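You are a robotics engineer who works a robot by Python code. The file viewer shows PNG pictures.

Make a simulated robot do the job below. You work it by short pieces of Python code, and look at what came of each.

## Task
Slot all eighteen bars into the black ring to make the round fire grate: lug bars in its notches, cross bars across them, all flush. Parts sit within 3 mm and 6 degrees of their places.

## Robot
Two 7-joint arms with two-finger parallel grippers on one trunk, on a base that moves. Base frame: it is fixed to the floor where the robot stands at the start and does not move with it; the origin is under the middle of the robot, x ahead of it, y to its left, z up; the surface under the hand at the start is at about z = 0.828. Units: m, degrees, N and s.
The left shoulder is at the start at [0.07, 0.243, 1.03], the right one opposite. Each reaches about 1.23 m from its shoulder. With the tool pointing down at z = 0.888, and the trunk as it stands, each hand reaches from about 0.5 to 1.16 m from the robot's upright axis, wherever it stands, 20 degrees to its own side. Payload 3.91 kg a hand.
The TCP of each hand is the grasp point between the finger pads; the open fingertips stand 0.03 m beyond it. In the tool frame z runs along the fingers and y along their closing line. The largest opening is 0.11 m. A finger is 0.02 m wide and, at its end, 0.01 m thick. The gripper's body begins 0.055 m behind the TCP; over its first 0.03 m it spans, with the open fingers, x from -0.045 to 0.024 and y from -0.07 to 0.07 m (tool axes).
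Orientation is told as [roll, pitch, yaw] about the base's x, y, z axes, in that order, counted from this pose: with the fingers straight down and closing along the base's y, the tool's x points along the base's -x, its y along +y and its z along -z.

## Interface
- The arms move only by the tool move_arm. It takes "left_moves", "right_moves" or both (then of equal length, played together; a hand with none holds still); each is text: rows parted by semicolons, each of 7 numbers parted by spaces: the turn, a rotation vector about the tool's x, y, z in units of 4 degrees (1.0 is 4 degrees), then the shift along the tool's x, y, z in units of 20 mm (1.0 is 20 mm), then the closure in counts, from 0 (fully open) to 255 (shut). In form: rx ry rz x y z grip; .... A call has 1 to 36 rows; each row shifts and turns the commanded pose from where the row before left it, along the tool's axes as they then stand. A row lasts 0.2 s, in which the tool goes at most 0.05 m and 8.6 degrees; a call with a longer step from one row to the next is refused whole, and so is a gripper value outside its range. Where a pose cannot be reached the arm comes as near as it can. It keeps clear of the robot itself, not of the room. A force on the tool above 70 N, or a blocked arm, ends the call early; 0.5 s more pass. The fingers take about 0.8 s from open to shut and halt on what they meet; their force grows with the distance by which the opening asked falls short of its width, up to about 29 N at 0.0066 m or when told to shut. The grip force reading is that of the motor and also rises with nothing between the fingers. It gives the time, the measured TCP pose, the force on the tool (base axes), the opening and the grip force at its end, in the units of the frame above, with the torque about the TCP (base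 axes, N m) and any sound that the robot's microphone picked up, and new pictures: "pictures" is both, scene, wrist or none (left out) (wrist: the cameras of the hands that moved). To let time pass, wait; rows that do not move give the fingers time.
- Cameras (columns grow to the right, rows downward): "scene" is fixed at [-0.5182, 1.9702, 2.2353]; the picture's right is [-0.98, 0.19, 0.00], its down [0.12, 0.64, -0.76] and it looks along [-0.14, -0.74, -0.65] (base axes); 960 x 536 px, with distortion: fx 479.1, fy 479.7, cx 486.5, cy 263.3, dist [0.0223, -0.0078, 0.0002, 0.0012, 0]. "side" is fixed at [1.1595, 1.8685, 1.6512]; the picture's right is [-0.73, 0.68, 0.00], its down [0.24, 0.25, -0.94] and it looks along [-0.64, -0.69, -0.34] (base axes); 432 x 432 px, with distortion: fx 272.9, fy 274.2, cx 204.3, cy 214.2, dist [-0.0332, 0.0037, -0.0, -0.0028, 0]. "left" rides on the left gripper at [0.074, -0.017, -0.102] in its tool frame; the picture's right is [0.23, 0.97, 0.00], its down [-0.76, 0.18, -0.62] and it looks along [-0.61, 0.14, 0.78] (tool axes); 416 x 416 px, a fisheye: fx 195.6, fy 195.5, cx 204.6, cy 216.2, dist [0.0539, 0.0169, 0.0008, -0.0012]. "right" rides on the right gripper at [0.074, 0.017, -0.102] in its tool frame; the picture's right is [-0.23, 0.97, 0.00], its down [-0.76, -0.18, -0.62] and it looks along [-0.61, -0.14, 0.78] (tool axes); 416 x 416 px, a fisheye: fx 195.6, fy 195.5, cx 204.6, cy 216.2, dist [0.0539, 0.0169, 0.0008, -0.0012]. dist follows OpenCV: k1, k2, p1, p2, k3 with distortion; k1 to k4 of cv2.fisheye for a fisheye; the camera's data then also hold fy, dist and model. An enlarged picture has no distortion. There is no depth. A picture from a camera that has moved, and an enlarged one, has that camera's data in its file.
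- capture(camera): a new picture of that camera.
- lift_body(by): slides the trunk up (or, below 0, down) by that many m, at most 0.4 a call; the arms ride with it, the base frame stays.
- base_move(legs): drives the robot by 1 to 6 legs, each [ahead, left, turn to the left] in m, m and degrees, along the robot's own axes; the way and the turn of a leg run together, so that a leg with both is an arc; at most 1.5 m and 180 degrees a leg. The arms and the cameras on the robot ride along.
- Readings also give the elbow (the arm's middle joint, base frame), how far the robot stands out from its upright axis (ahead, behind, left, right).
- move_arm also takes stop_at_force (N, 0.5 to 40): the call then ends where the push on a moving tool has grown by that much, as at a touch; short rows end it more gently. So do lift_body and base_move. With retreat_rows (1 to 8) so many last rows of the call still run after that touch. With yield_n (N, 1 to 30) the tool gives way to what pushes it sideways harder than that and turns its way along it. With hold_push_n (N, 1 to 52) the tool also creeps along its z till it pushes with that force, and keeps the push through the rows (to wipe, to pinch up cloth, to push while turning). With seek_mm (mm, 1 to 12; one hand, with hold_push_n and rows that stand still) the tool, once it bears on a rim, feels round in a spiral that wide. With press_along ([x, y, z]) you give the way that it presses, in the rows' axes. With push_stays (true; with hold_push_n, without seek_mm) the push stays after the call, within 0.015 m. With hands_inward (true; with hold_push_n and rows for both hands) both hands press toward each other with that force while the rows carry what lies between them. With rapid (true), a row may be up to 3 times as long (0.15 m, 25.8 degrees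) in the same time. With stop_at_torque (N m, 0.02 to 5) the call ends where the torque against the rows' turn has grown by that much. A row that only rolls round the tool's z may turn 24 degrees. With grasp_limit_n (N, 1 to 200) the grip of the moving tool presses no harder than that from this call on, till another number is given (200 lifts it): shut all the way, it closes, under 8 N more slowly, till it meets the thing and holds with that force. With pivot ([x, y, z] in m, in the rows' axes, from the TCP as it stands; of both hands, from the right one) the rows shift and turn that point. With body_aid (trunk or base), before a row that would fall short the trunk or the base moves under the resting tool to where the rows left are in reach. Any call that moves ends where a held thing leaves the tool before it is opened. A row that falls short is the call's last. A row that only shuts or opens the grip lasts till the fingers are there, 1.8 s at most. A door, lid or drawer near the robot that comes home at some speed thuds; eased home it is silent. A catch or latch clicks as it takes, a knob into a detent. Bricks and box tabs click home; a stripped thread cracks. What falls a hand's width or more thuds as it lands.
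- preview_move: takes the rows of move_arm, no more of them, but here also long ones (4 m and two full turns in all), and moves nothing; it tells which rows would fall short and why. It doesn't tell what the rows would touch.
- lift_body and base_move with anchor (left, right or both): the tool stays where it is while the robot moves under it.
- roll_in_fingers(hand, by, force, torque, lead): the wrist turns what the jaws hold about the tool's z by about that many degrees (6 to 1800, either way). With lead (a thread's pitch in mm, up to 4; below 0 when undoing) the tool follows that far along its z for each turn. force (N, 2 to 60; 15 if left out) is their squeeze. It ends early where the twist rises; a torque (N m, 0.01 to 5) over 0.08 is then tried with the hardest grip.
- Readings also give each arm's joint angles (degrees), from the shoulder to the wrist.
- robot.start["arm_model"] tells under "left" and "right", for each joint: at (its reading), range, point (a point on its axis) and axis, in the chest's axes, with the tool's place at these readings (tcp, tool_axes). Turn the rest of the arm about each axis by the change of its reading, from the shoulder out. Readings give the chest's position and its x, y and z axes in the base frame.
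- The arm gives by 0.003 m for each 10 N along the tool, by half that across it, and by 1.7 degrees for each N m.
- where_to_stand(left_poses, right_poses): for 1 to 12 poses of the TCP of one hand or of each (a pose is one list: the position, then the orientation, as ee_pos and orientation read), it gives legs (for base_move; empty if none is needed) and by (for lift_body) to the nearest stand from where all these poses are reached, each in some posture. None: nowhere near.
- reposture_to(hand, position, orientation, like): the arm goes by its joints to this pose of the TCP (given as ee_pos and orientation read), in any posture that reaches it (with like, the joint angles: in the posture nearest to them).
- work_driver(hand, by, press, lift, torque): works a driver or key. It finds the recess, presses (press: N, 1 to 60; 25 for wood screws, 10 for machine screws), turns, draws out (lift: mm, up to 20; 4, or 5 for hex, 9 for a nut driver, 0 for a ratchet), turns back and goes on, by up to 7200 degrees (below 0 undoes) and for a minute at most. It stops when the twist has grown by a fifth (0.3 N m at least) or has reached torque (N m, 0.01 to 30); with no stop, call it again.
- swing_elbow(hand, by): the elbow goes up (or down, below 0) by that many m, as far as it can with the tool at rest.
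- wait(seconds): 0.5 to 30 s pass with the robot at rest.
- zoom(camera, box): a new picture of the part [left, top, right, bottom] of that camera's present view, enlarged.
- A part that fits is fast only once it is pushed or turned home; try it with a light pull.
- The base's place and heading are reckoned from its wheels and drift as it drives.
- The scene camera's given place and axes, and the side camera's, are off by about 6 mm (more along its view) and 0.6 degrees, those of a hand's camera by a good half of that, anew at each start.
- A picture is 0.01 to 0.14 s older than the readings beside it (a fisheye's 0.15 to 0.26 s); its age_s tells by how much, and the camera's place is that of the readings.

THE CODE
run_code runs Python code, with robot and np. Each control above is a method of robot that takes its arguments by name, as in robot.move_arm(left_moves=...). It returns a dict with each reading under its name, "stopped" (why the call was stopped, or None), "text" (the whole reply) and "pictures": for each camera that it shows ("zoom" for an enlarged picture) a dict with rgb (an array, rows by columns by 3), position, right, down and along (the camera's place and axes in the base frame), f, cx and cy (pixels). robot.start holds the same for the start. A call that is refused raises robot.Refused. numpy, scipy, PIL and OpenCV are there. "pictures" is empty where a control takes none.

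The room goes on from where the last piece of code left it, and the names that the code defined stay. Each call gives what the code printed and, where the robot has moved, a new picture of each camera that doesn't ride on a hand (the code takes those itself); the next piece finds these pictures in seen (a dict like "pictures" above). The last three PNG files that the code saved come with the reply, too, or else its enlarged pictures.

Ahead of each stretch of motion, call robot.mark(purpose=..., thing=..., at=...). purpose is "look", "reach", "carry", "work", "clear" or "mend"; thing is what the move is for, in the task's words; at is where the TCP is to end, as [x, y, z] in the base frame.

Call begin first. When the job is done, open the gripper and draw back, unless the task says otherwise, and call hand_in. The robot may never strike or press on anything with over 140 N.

Request:
begin()

```text
The code runs in /workdir/runs/start0.
t: 0.0
left_ee_pos: [0.632, 0.1047, 1.1721]
left_orientation: [0.0, 0.0, 0.0]
left_force: [-0.1, 0.7, 1.1]
left_ft_torque: [0.0, 0.03, -0.03]
left_opening: 0.1101
left_gripper_force: 0.1
left_joint angles: [102.4, 37.0, -65.9, 109.7, -68.7, 115.2, -100.4]
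left_elbow: [0.5115, 0.5422, 1.1413]
right_ee_pos: [0.6003, -0.496, 1.1315]
right_orientation: [0.0, 0.1, 0.0]
right_force: [0.1, -0.6, -0.6]
right_ft_torque: [-0.01, 0.0, 0.02]
right_opening: 0.1103
right_gripper_force: 0.0
right_joint angles: [112.6, 75.2, -81.4, 111.5, -72.5, 115.5, -139.3]
right_elbow: [0.2291, -0.7556, 1.1018]
trunk travel left (down, up): [-0.475, 0.465]
robot x, y, heading: [0.0023, 0.0028, 0.0]
stands out: [0.685, 0.27, 0.629, 0.844]
chest position: [0.0087, -0.0027, 1.0295]
chest axes: [[1.0, 0.0, -0.0082], [0.0, 1.0, 0.0024], [0.0082, -0.0024, 1.0]]
at 0 s; pictures: scene, side
```

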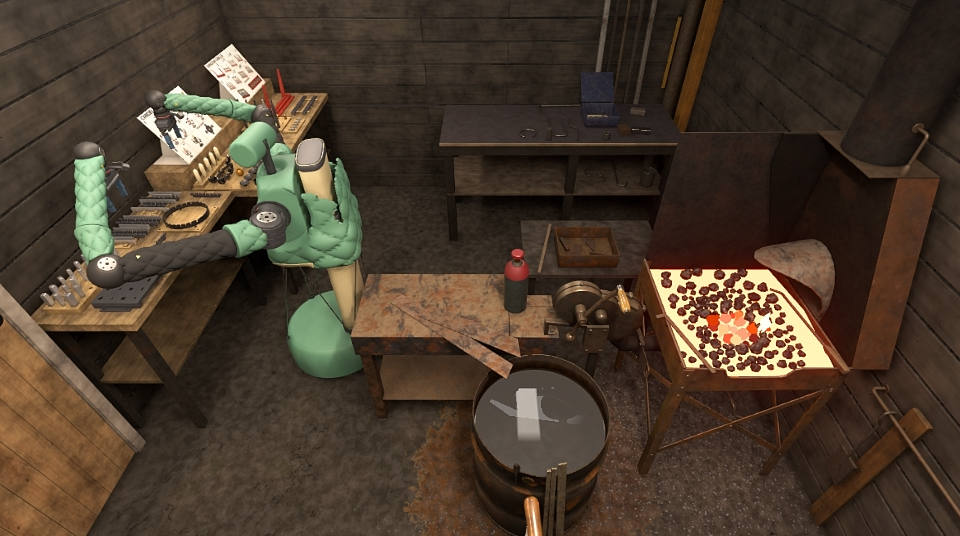

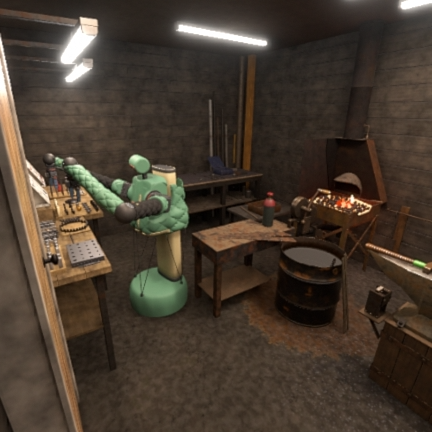

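```python
from PIL import Image
import cv2, json
print(robot.start.keys())
print(robot.start['arm_model'])
def save(p,name,scale=1):
    im=Image.fromarray(p['rgb'].astype(np.uint8))
    if scale!=1: im=im.resize((int(im.width*scale),int(im.height*scale)),Image.LANCZOS)
    im.save(name)
L=robot.capture(camera='left'); 
print(L.keys(), L['pictures'].keys())
pl=L['pictures']['left']; print({k:v for k,v in pl.items() if k!='rgb'})
save(pl,'l.png',2)
R=robot.capture(camera='right'); pr=R['pictures']['right']; save(pr,'r.png',2)
z=robot.zoom(camera='scene',box=[20,150,260,330]); print({k:v for k,v in z['pictures']['zoom'].items() if k!='rgb'}); print(z['pictures']['zoom']['rgb'].shape)
save(z['pictures']['zoom'],'z.png')
```

```text
dict_keys(['stopped', 'text', 't', 'left_ee_pos', 'left_orientation', 'left_force', 'left_ft_torque', 'left_opening', 'left_gripper_force', 'left_joint angles', 'left_elbow', 'right_ee_pos', 'right_orientation', 'right_force', 'right_ft_torque', 'right_opening', 'right_gripper_force', 'right_joint angles', 'right_elbow', 'trunk travel left (down, up)', 'robot x, y, heading', 'stands out', 'chest position', 'chest axes', 'pictures', 'arm_model'])
{'left': {'at': [102.39, 36.97, -65.95, 109.7, -68.71, 115.16, -100.36], 'range': [[-66.0, 170.0], [-23.0, 147.0], [-147.0, 147.0], [2.0, 144.0], [-164.0, 164.0], [-115.0, 115.0], [-172.0, 172.0]], 'point': [[0.0616, 0.1583, 0.0009], [0.0616, 0.2449, 0.0007], [0.188, 0.3426, 0.0293], [0.4993, 0.5434, 0.1154], [0.557, 0.4133, 0.197], [0.61, 0.1117, 0.3434], [0.6109, 0.1115, 0.2884]], 'axis': [[0.0, -1.0, 0.0024], [-0.2226, 0.0023, 0.9749], [-0.7789, -0.6018, -0.1764], [0.4422, -0.3276, -0.8349], [-0.156, 0.8886, -0.4313], [0.9835, 0.1801, 0.0153], [-0.0163, 0.004, 0.9999]], 'slides': [False, False, False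, False, False, False, False], 'tcp': [0.6131, 0.1109, 0.1534], 'tool_axes': [[-0.9999, -0.0003, -0.0163], [-0.0002, 1.0, -0.004], [0.0163, -0.004, -0.9999]]}, 'right': {'at': [112.57, 75.17, -81.42, 111.46, -72.55, 115.46, -139.34], 'range': [[-66.0, 170.0], [-23.0, 147.0], [-147.0, 147.0], [2.0, 144.0], [-164.0, 164.0], [-115.0, 115.0], [-172.0, 172.0]], 'point': [[0.0616, -0.1534, 0.0016], [0.0616, -0.24, 0.0018], [0.0998, -0.3968, 0.0184], [0.2194, -0.7533, 0.0762], [0.347, -0.6889, 0.1566], [0.5773, -0.4886, 0.3052], [0.5781, -0.4888, 0.2502]], 'axis': [[0.0, -1.0, 0.0024], [0.3913, -0.0022, -0.9203], [0.2355, -0.9665, 0.1024], [-0.5197, -0.0361, 0.8536], [0.6782, 0.5901, 0.4379], [-0.6515, 0.7585, -0.0132], [0.0154, -0.0042, -0.9999]], 'slides': [False, False, False, False, False, False, False], 'tcp': [0.5802, -0.4894, 0.1153], 'tool_axes': [[-0.9999, -0.0001, -0.0154], [-0.0001, 1.0, -0.0042], [0.0154, -0.0042, -0.9999]]}}
dict_keys(['stopped', 'text', 'taken', 'pictures']) dict_keys(['left'])
{'position': array([0.5582, 0.0876, 1.2726]), 'right': array([-0.2269,  0.9739,  0.0015]), 'down': array([0.7619, 0.1766, 0.6231]), 'along': array([ 0.6066,  0.1424, -0.7821]), 'f': 195.6, 'cx': 204.6, 'cy': 216.2, 'fy': 195.5, 'dist': array([ 0.0539,  0.0169,  0.0008, -0.0012]), 'model': 'fisheye', 'age_s': 0.18}
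{'position': array([-0.5182,  1.9702,  2.2353]), 'right': array([-0.9816,  0.191 ,  0.    ]), 'down': array([ 0.1245,  0.6398, -0.7584]), 'along': array([-0.1448, -0.7444, -0.6518]), 'f': 1438.2, 'cx': 1457.5, 'cy': 338.3, 'age_s': 0.094}
(538, 960, 3)
at 0 s; pictures: l.png, r.png, z.png
```

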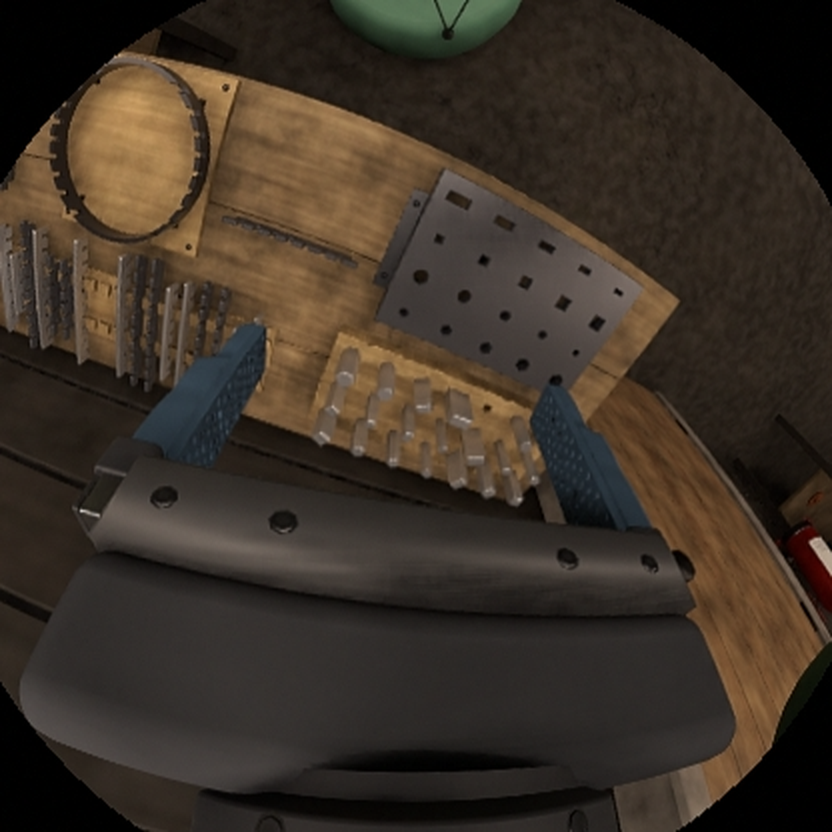

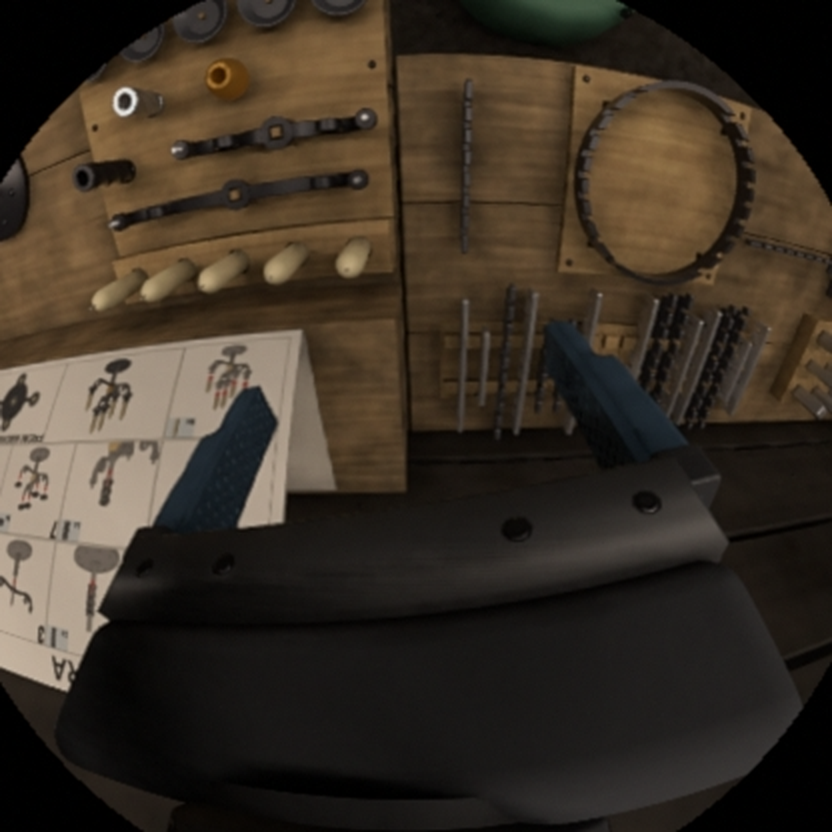

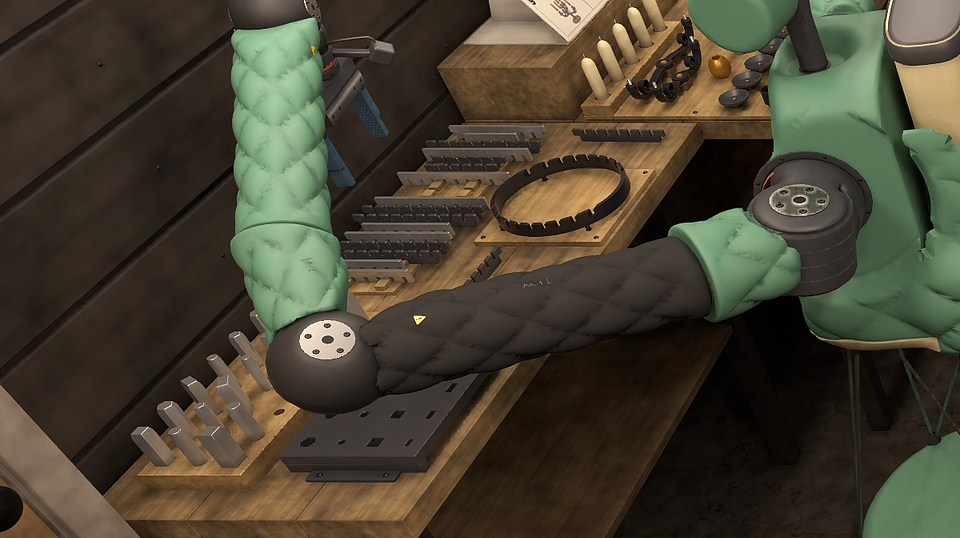

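```python
z=robot.zoom(camera='scene',box=[100,180,230,260]); save(z['pictures']['zoom'],'z1.png')
z=robot.zoom(camera='right',box=[200,20,416,230]); save(z['pictures']['zoom'],'z2.png');print({k:v for k,v in z['pictures']['zoom'].items() if k!='rgb'},z['pictures']['zoom']['rgb'].shape)
z=robot.zoom(camera='left',box=[0,10,200,210]); save(z['pictures']['zoom'],'z3.png');print({k:v for k,v in z['pictures']['zoom'].items() if k!='rgb'})
```

```text
{'position': array([ 0.5242, -0.4788,  1.2341]), 'right': array([0.2271, 0.9739, 0.0014]), 'down': array([ 0.7616, -0.1785,  0.6229]), 'along': array([ 0.6069, -0.1405, -0.7823]), 'f': 185.0, 'cx': 19.1, 'cy': 396.5, 'age_s': 0.165} (416, 416, 3)
{'position': array([0.5582, 0.0876, 1.2726]), 'right': array([-0.2269,  0.9739,  0.0015]), 'down': array([0.7619, 0.1766, 0.6231]), 'along': array([ 0.6066,  0.1424, -0.7821]), 'f': 196.1, 'cx': 420.5, 'cy': 420.5, 'age_s': 0.18}
at 0 s; pictures: z1.png, z2.png, z3.png
```

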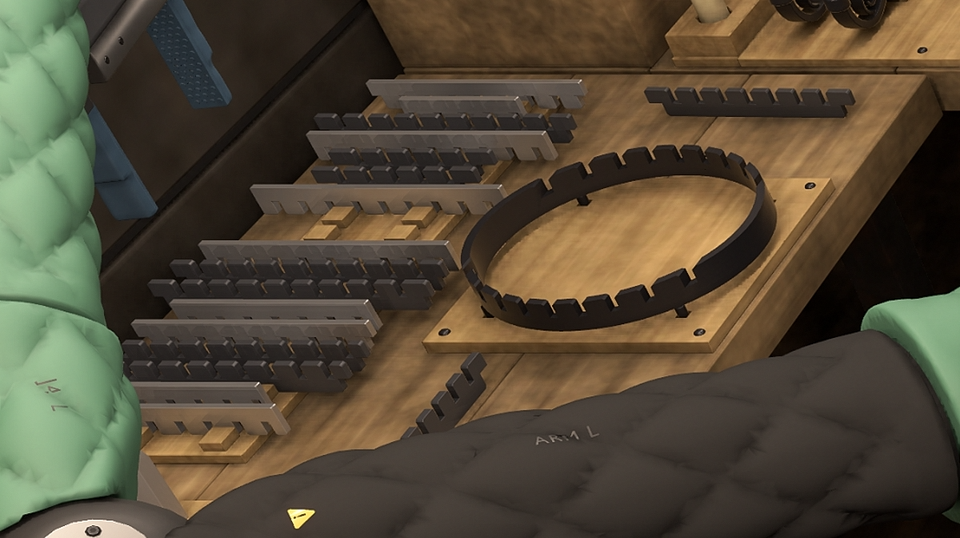

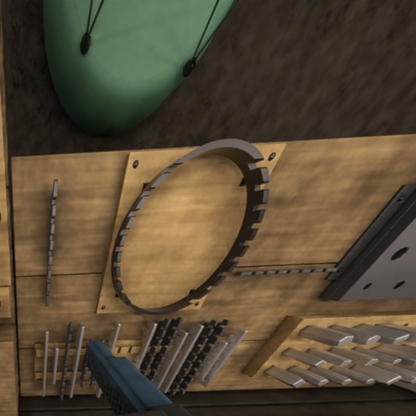

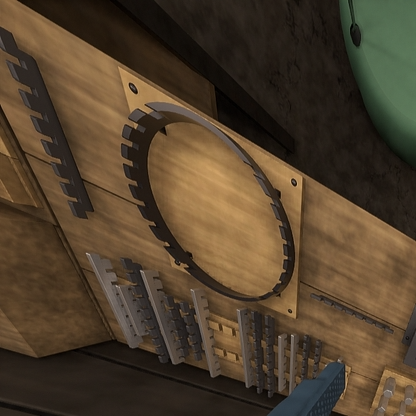

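```python
def Z(cam,box):
    return robot.zoom(camera=cam,box=[float(b) for b in box])['pictures']['zoom']
a=Z('scene',[108,185,198,235]); save(a,'z1.png'); print(a['f'],a['rgb'].shape)
b=Z('scene',[95,208,185,258]); save(b,'z2.png')
c=Z('scene',[150,185,240,235]); save(c,'z3.png')
S0=[a,b,c]
```

```text
5183.4 (538, 960, 3)
at 0 s; pictures: z1.png, z2.png, z3.png
```

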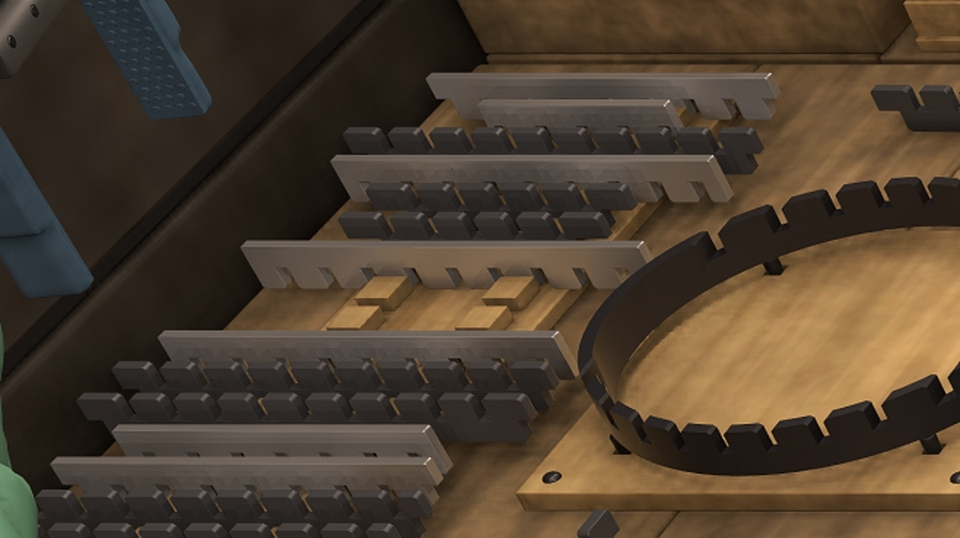

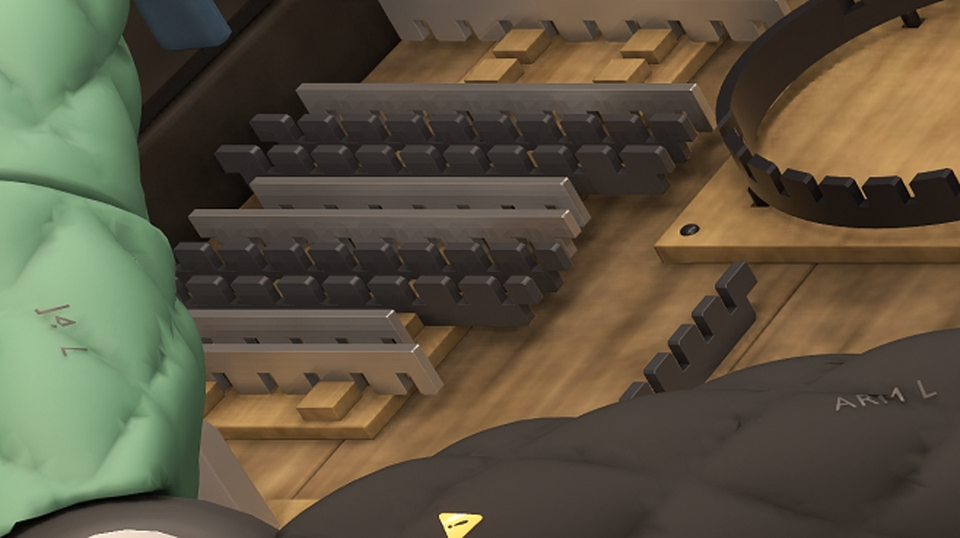

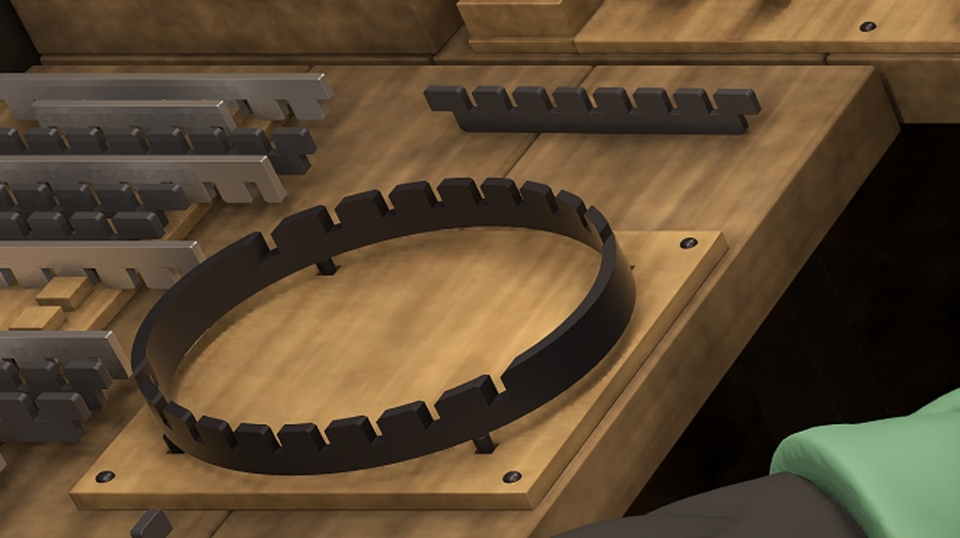

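```python
def proj(p,P):
    P=np.asarray(P,float); d=P-p['position']
    x=d@p['right']; y=d@p['down']; z=d@p['along']
    if p.get('model')=='fisheye':
        r=np.hypot(x,y); th=np.arctan2(r,z); k=p['dist']
        td=th*(1+k[0]*th**2+k[1]*th**4+k[2]*th**6+k[3]*th**8)
        s=td/np.maximum(r,1e-12)
        return np.stack([p['cx']+p['f']*x*s,p['cy']+p['fy']*y*s],-1)
    a=x/z;b=y/z
    if 'dist' in p:
        k1,k2,p1,p2,k3=p['dist']; r2=a*a+b*b; s=1+k1*r2+k2*r2**2+k3*r2**3
        a,b=a*s+2*p1*a*b+p2*(r2+2*a*a), b*s+p1*(r2+2*b*b)+2*p2*a*b
    return np.stack([p['cx']+p['f']*a,p['cy']+p.get('fy',p['f'])*b],-1)
def ray(p,uv):
    u,v=uv
    a=(u-p['cx'])/p['f']; b=(v-p['cy'])/p.get('fy',p['f'])
    if p.get('model')=='fisheye':
        td=np.hypot(a,b); th=td; k=p['dist']
        for _ in range(30): th=td/(1+k[0]*th**2+k[1]*th**4+k[2]*th**6+k[3]*th**8)
        d=np.array([a/td*np.sin(th),b/td*np.sin(th),np.cos(th)])
    else: d=np.array([a,b,1.])
    d=d[0]*p['right']+d[1]*p['down']+d[2]*p['along']
    return d/np.linalg.norm(d)
def onz(p,uv,z):
    d=ray(p,uv); return p['position']+d*(z-p['position'][2])/d[2]
def tiles(cam,base,x0,x1,y0,y1,z,size=60,step=45):
    X,Y=np.meshgrid(np.linspace(x0,x1,40),np.linspace(y0,y1,40))
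    uv=proj(base,np.stack([X,Y,np.full_like(X,z)],-1)).reshape(-1,2)
    H,W=base['rgb'].shape[:2]
    uv=uv[(uv[:,0]>0)&(uv[:,0]<W)&(uv[:,1]>0)&(uv[:,1]<H)]
    cells={(int(u//step),int(v//step)) for u,v in uv}
    out=[]
    for i,j in sorted(cells):
        cu=np.clip((i+.5)*step,size/2,W-size/2);cv=np.clip((j+.5)*step,size/2,H-size/2)
        try: out.append(Z(cam,[cu-size/2,cv-size/2,cu+size/2,cv+size/2]))
        except Exception as e: print(i,j,e)
    return out
def sample(T,P):
    best=np.full(P.shape[:2],-1e9); img=np.zeros(P.shape[:2]+(3,),np.uint8)
    for p in T:
        uv=proj(p,P).astype(np.float32); H,W=p['rgb'].shape[:2]
        m=np.minimum(np.minimum(uv[...,0],W-1-uv[...,0]),np.minimum(uv[...,1],H-1-uv[...,1]))
        m[((P-p['position'])@p['along'])<=0]=-1
        ok=(m>0)&(m>best)
        if not ok.any(): continue
        im=cv2.remap(np.ascontiguousarray(p['rgb']).astype(np.uint8),uv[...,0],uv[...,1],cv2.INTER_CUBIC)
        img[ok]=im[ok];best[ok]=m[ok]
    return img
def top(T,x0,x1,y0,y1,z,res=0.0005):
    # columns: +y to the right; rows: +x downward
    ys=np.arange(y0,y1,res); xs=np.arange(x0,x1,res)
    Y,X=np.meshgrid(ys,xs)
    return sample(T,np.stack([X,Y,np.full_like(X,z)],-1))
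def gam(img,g=0.6): return (255*(img/255.)**g).astype(np.uint8)
def grid(img,x0,y0,res,step=0.05):
    img=img.copy();H,W=img.shape[:2]
    for x in np.arange(np.ceil(x0/step)*step,x0+H*res,step):
        r=int(round((x-x0)/res)); cv2.line(img,(0,r),(12,r),(0,255,255),1); cv2.putText(img,'%.2f'%x,(14,r+4),0,0.4,(0,255,255),1)
    for y in np.arange(np.ceil(y0/step)*step,y0+W*res,step):
        c=int(round((y-y0)/res)); cv2.line(img,(c,0),(c,12),(0,255,255),1); cv2.putText(img,'%.2f'%y,(c-18,24),0,0.4,(0,255,255),1)
    return img
def sv(img,name): Image.fromarray(img).save(name)
TR0=tiles('right',pr,0.42,1.0,-0.55,0.15,0.84); print(len(TR0),[round(t['f']) for t in TR0])
TL0=tiles('left',pl,0.42,1.0,-0.55,0.2,0.84); print(len(TL0))
sv(grid(gam(top(TR0,0.40,1.0,-0.55,0.2,0.853,0.0006)),0.40,-0.55,0.0006),'tr.png')
sv(grid(gam(top(TL0,0.40,1.0,-0.55,0.2,0.853,0.0006)),0.40,-0.55,0.0006),'tl.png')
```

```text
38 [521, 722, 963, 587, 799, 1043, 1234, 1329, 1308, 529, 731, 971, 1175, 1271, 1250, 234, 627, 861, 1016, 1103, 1075, 288, 276, 666, 782, 873, 842, 409, 314, 248, 543, 622, 594, 426, 316, 249, 524, 603]
35
at 0 s; pictures: tr.png, tl.png
```

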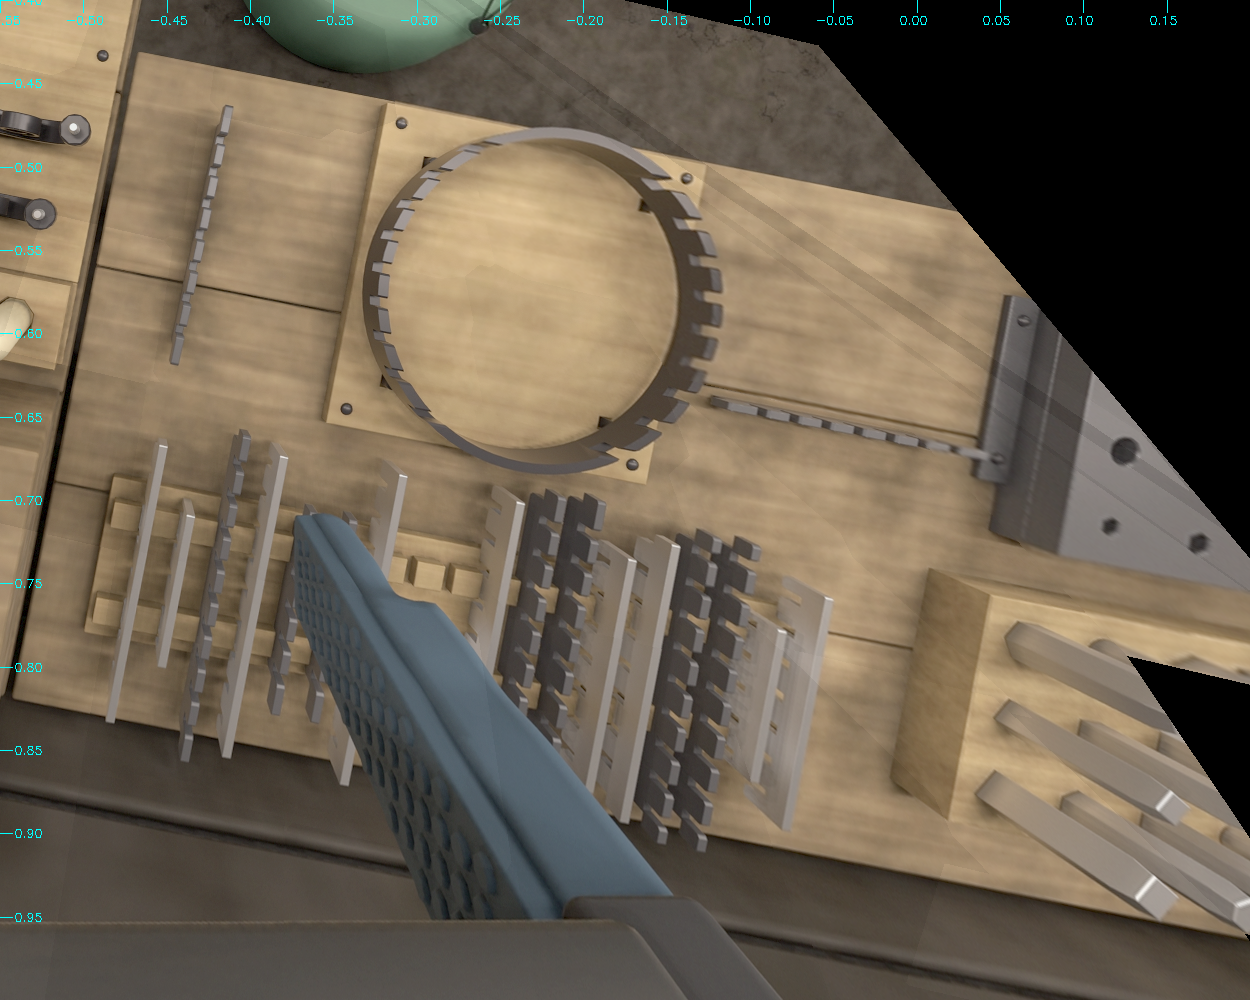

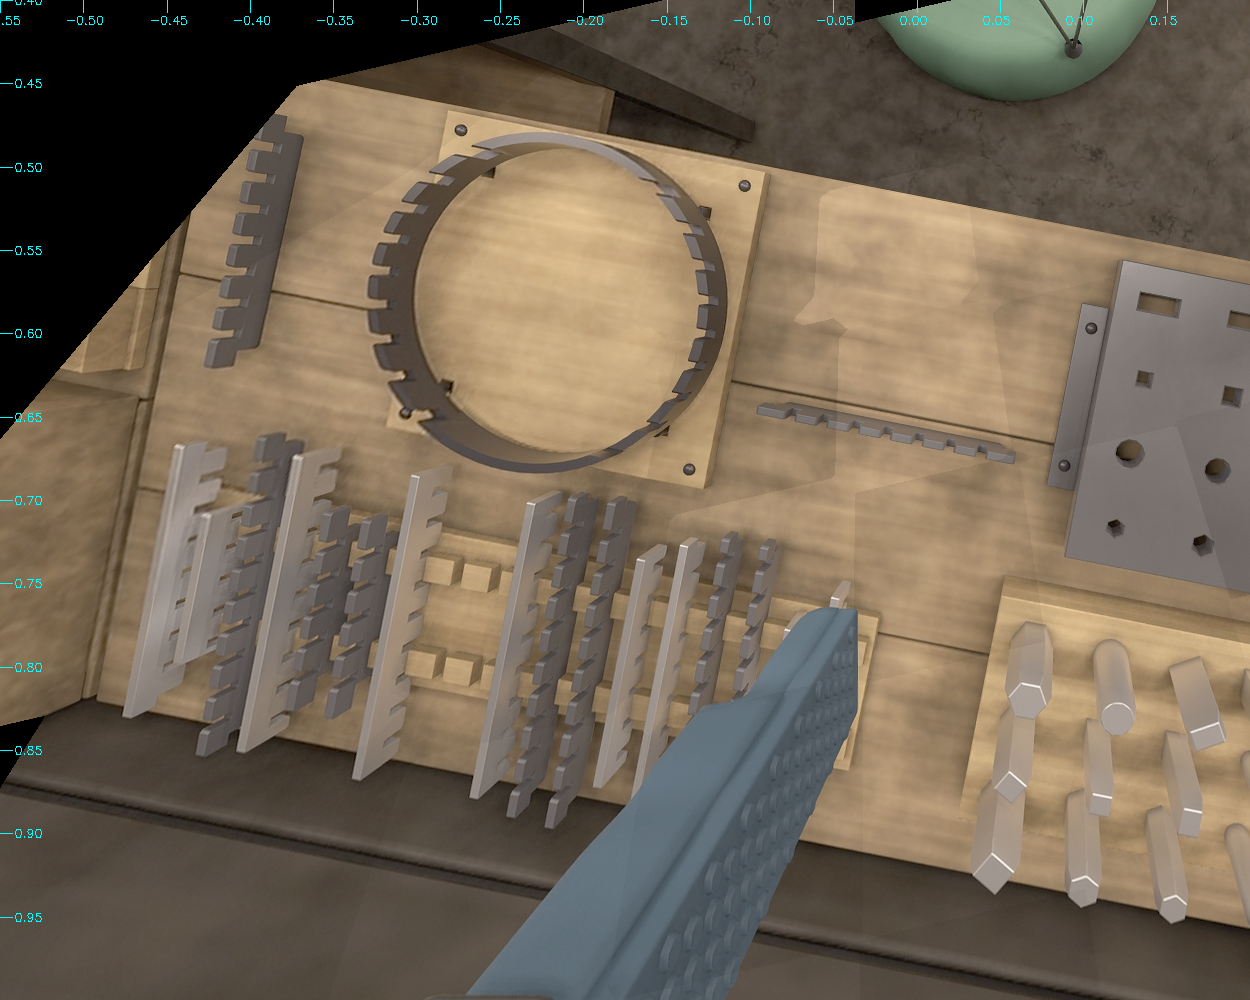

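```python
def tri(rays):
    A=np.zeros((3,3));b=np.zeros(3)
    for o,d in rays:
        d=d/np.linalg.norm(d);M=np.eye(3)-np.outer(d,d);A+=M;b+=M@o
    P=np.linalg.solve(A,b)
    return P,[np.linalg.norm(np.cross(P-o,d/np.linalg.norm(d))) for o,d in rays]
def rr(p,c,r,x0=0.40,y0=-0.55,res=0.0006,z=0.853):
    P=np.array([x0+r*res,y0+c*res,z]);return p['position'],P-p['position']
for n,a,b in [('scr1',(402,122),(460,130)),('scr2',(686,178),(744,185)),('scr3',(346,408),(405,412)),('scr4',(632,464),(689,469)),
  ('bar1 near',(163,441),(180,446)),('bar1 far',(110,720),(128,716)),('bar7 near',(403,475),(416,477)),('bar7far',(344,783),(357,778)),('bar10',(519,503),(532,503)),
  ('looseA far',(175,363),(210,365)),('looseB',(711,402),(757,410)),('ringL',(364,297),(368,300)),('ringR',(722,305),(727,305)),('platescrew',(1023,320),(1091,328)),
  ('peg',(1166,800),(1027,699))]:
    P,e=tri([rr(pr,*a),rr(pl,*b)]);print(n,P.round(4),np.round(e,4))
```

```text
scr1 [ 0.4713 -0.2971  0.8264] [0.0016 0.0016]
scr2 [ 0.5068 -0.1154  0.8271] [0.0012 0.0012]
scr3 [ 0.6532 -0.3327  0.8258] [0.0002 0.0002]
scr4 [ 0.6888 -0.1502  0.8275] [0.0001 0.0001]
bar1 near [ 0.6687 -0.4517  0.8449] [0.001 0.001]
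bar1 far [ 0.8358 -0.4839  0.846 ] [0.0014 0.0014]
bar7 near [ 0.6877 -0.3056  0.8473] [0.0002 0.0002]
bar7far [ 0.8724 -0.342   0.848 ] [0.0015 0.0015]
bar10 [ 0.704  -0.2351  0.8474] [0.0003 0.0003]
looseA far [ 0.6215 -0.4436  0.837 ] [0.0002 0.0002]
looseB [ 0.6488 -0.1044  0.8328] [0.0014 0.0014]
ringL [ 0.5793 -0.3309  0.8511] [0.0008 0.0008]
ringR [ 0.5832 -0.1148  0.8509] [0.0001 0.0001]
platescrew [0.5984 0.1059 0.8235] [0.0011 0.0011]
peg [0.8146 0.065  0.8961] [0.0189 0.0189]
at 0 s; pictures: none, as the robot has not moved
```

```python
TH=np.radians(-11.06); O=np.array([0.580,-0.2238,0.])
U=np.array([np.cos(TH),np.sin(TH),0]);V=np.array([-np.sin(TH),np.cos(TH),0]);W_=np.array([0,0,1.])
def B(u,v,z): return O+np.asarray(u)[...,None]*U+np.asarray(v)[...,None]*V+np.asarray(z)[...,None]*W_
def toB(P): d=np.asarray(P)-O; return np.stack([d@U,d@V,d[...,2]],-1)
def topB(T,u0,u1,v0,v1,z,res=0.0004,g=0.6,step=0.02):
    vs=np.arange(v0,v1,res); us=np.arange(u0,u1,res)
    Vv,Uu=np.meshgrid(vs,us)
    im=gam(sample(T,B(Uu,Vv,np.full_like(Uu,z))),g)
    return grid(im,u0,v0,res,step) if step else im
sv(topB(TR0,0.10,0.35,-0.27,0.22,0.847,0.00035),'tr.png')
sv(topB(TL0,0.10,0.35,-0.27,0.22,0.847,0.00035),'tl.png')
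sv(np.hstack([topB(TR0,-0.12,0.12,-0.12,0.12,0.851,0.0003),topB(TL0,-0.12,0.12,-0.12,0.12,0.851,0.0003)]),'ring.png')
```

```text
at 0 s; pictures: tr.png, tl.png, ring.png
```

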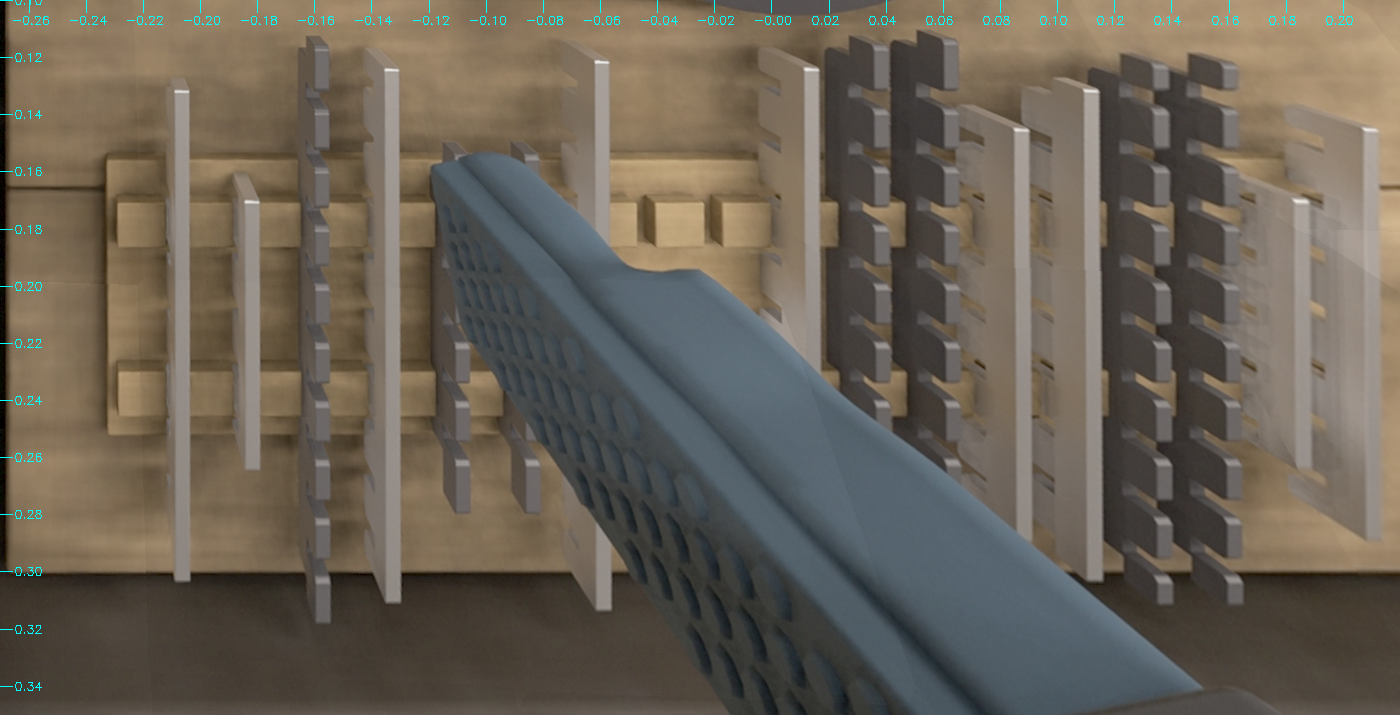

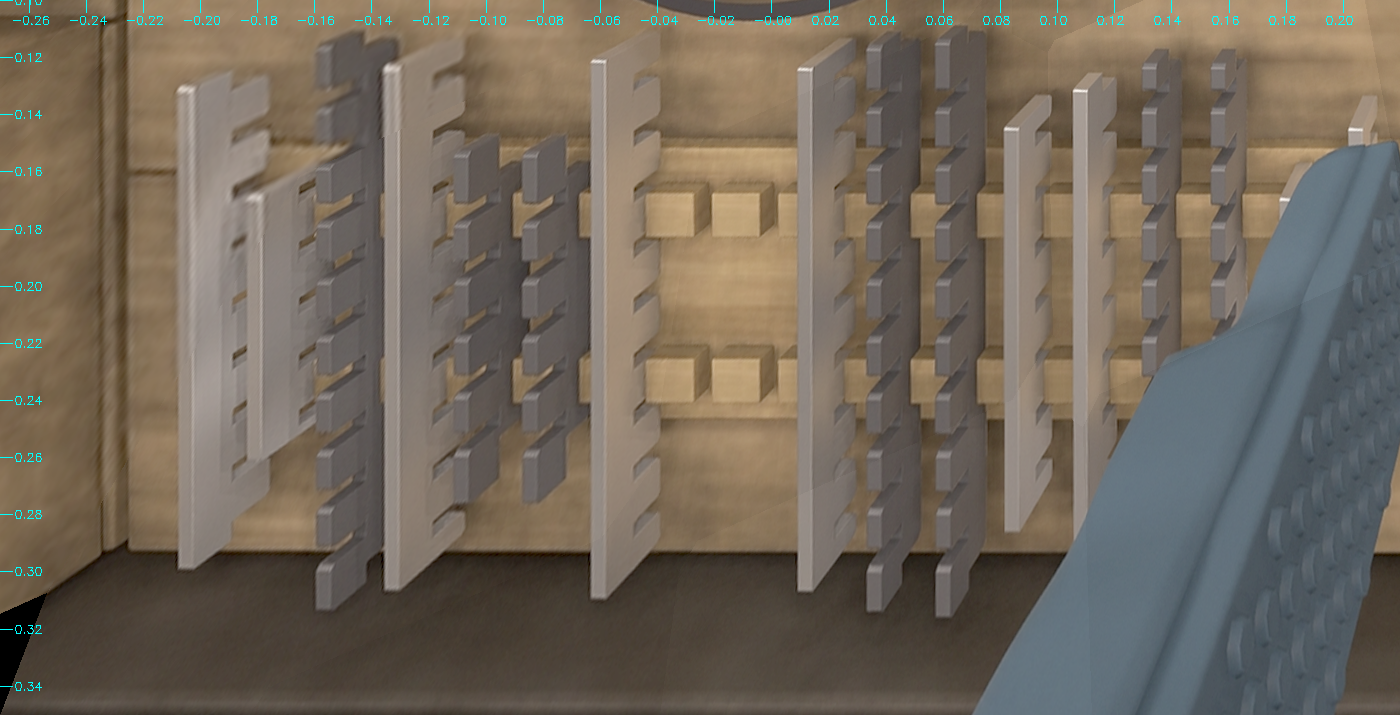

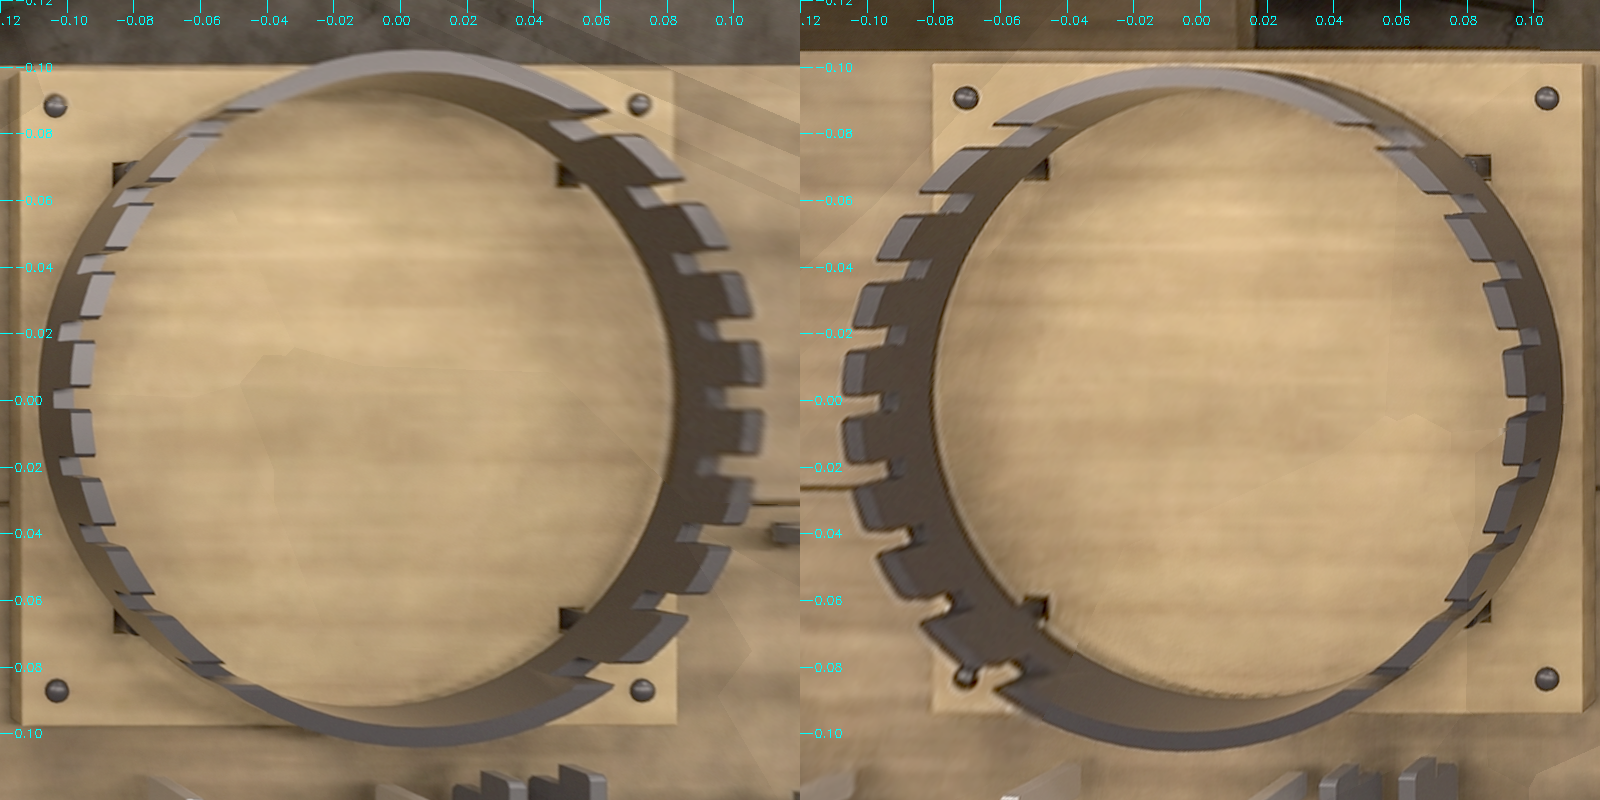

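```python
def sideV(T,u0,u1,v,z0,z1,res=0.00015,g=0.6):
    us=np.arange(u0,u1,res); zs=np.arange(z1,z0,-res)
    Uu,Zz=np.meshgrid(us,zs)
    im=gam(sample(T,B(Uu,np.full_like(Uu,v),Zz)),g)
    for z in np.arange(np.ceil(z0/.01)*.01,z1,.01):
        r=int(round((z1-z)/res)); cv2.line(im,(0,r),(12,r),(0,255,255),1); cv2.putText(im,'%.2f'%z,(14,r+4),0,0.4,(0,255,255),1)
    for y in np.arange(np.ceil(u0/.02)*.02,u1,.02):
        c=int(round((y-u0)/res)); cv2.line(im,(c,0),(c,12),(0,255,255),1); cv2.putText(im,'%.2f'%y,(c-18,24),0,0.4,(0,255,255),1)
    return im
print(toB([0.6215,-0.4436,0.837]),toB([0.6488,-0.1044,0.833]))
a=sideV(TL0,-0.11,0.11,-0.205,0.80,0.85);b=sideV(S0[2:],-0.11,0.11,-0.205,0.80,0.85)
c=sideV(TL0,0.105,0.325,-0.057,0.81,0.86);d=sideV(S0[:1],0.105,0.325,-0.057,0.81,0.86)
w=min(x.shape[1] for x in (a,b,c,d))
sv(np.vstack([x[:,:w] for x in (a,b,c,d)]),'s.png')
sv(np.vstack([topB(TR0,-0.11,0.11,-0.26,0.32,0.837,0.0004),topB(TL0,-0.11,0.11,-0.26,0.32,0.837,0.0004)]),'t.png')
```

```text
[ 0.08289495 -0.20775639  0.837     ] [0.04461685 0.13038074 0.833     ]
at 0 s; pictures: s.png, t.png
```

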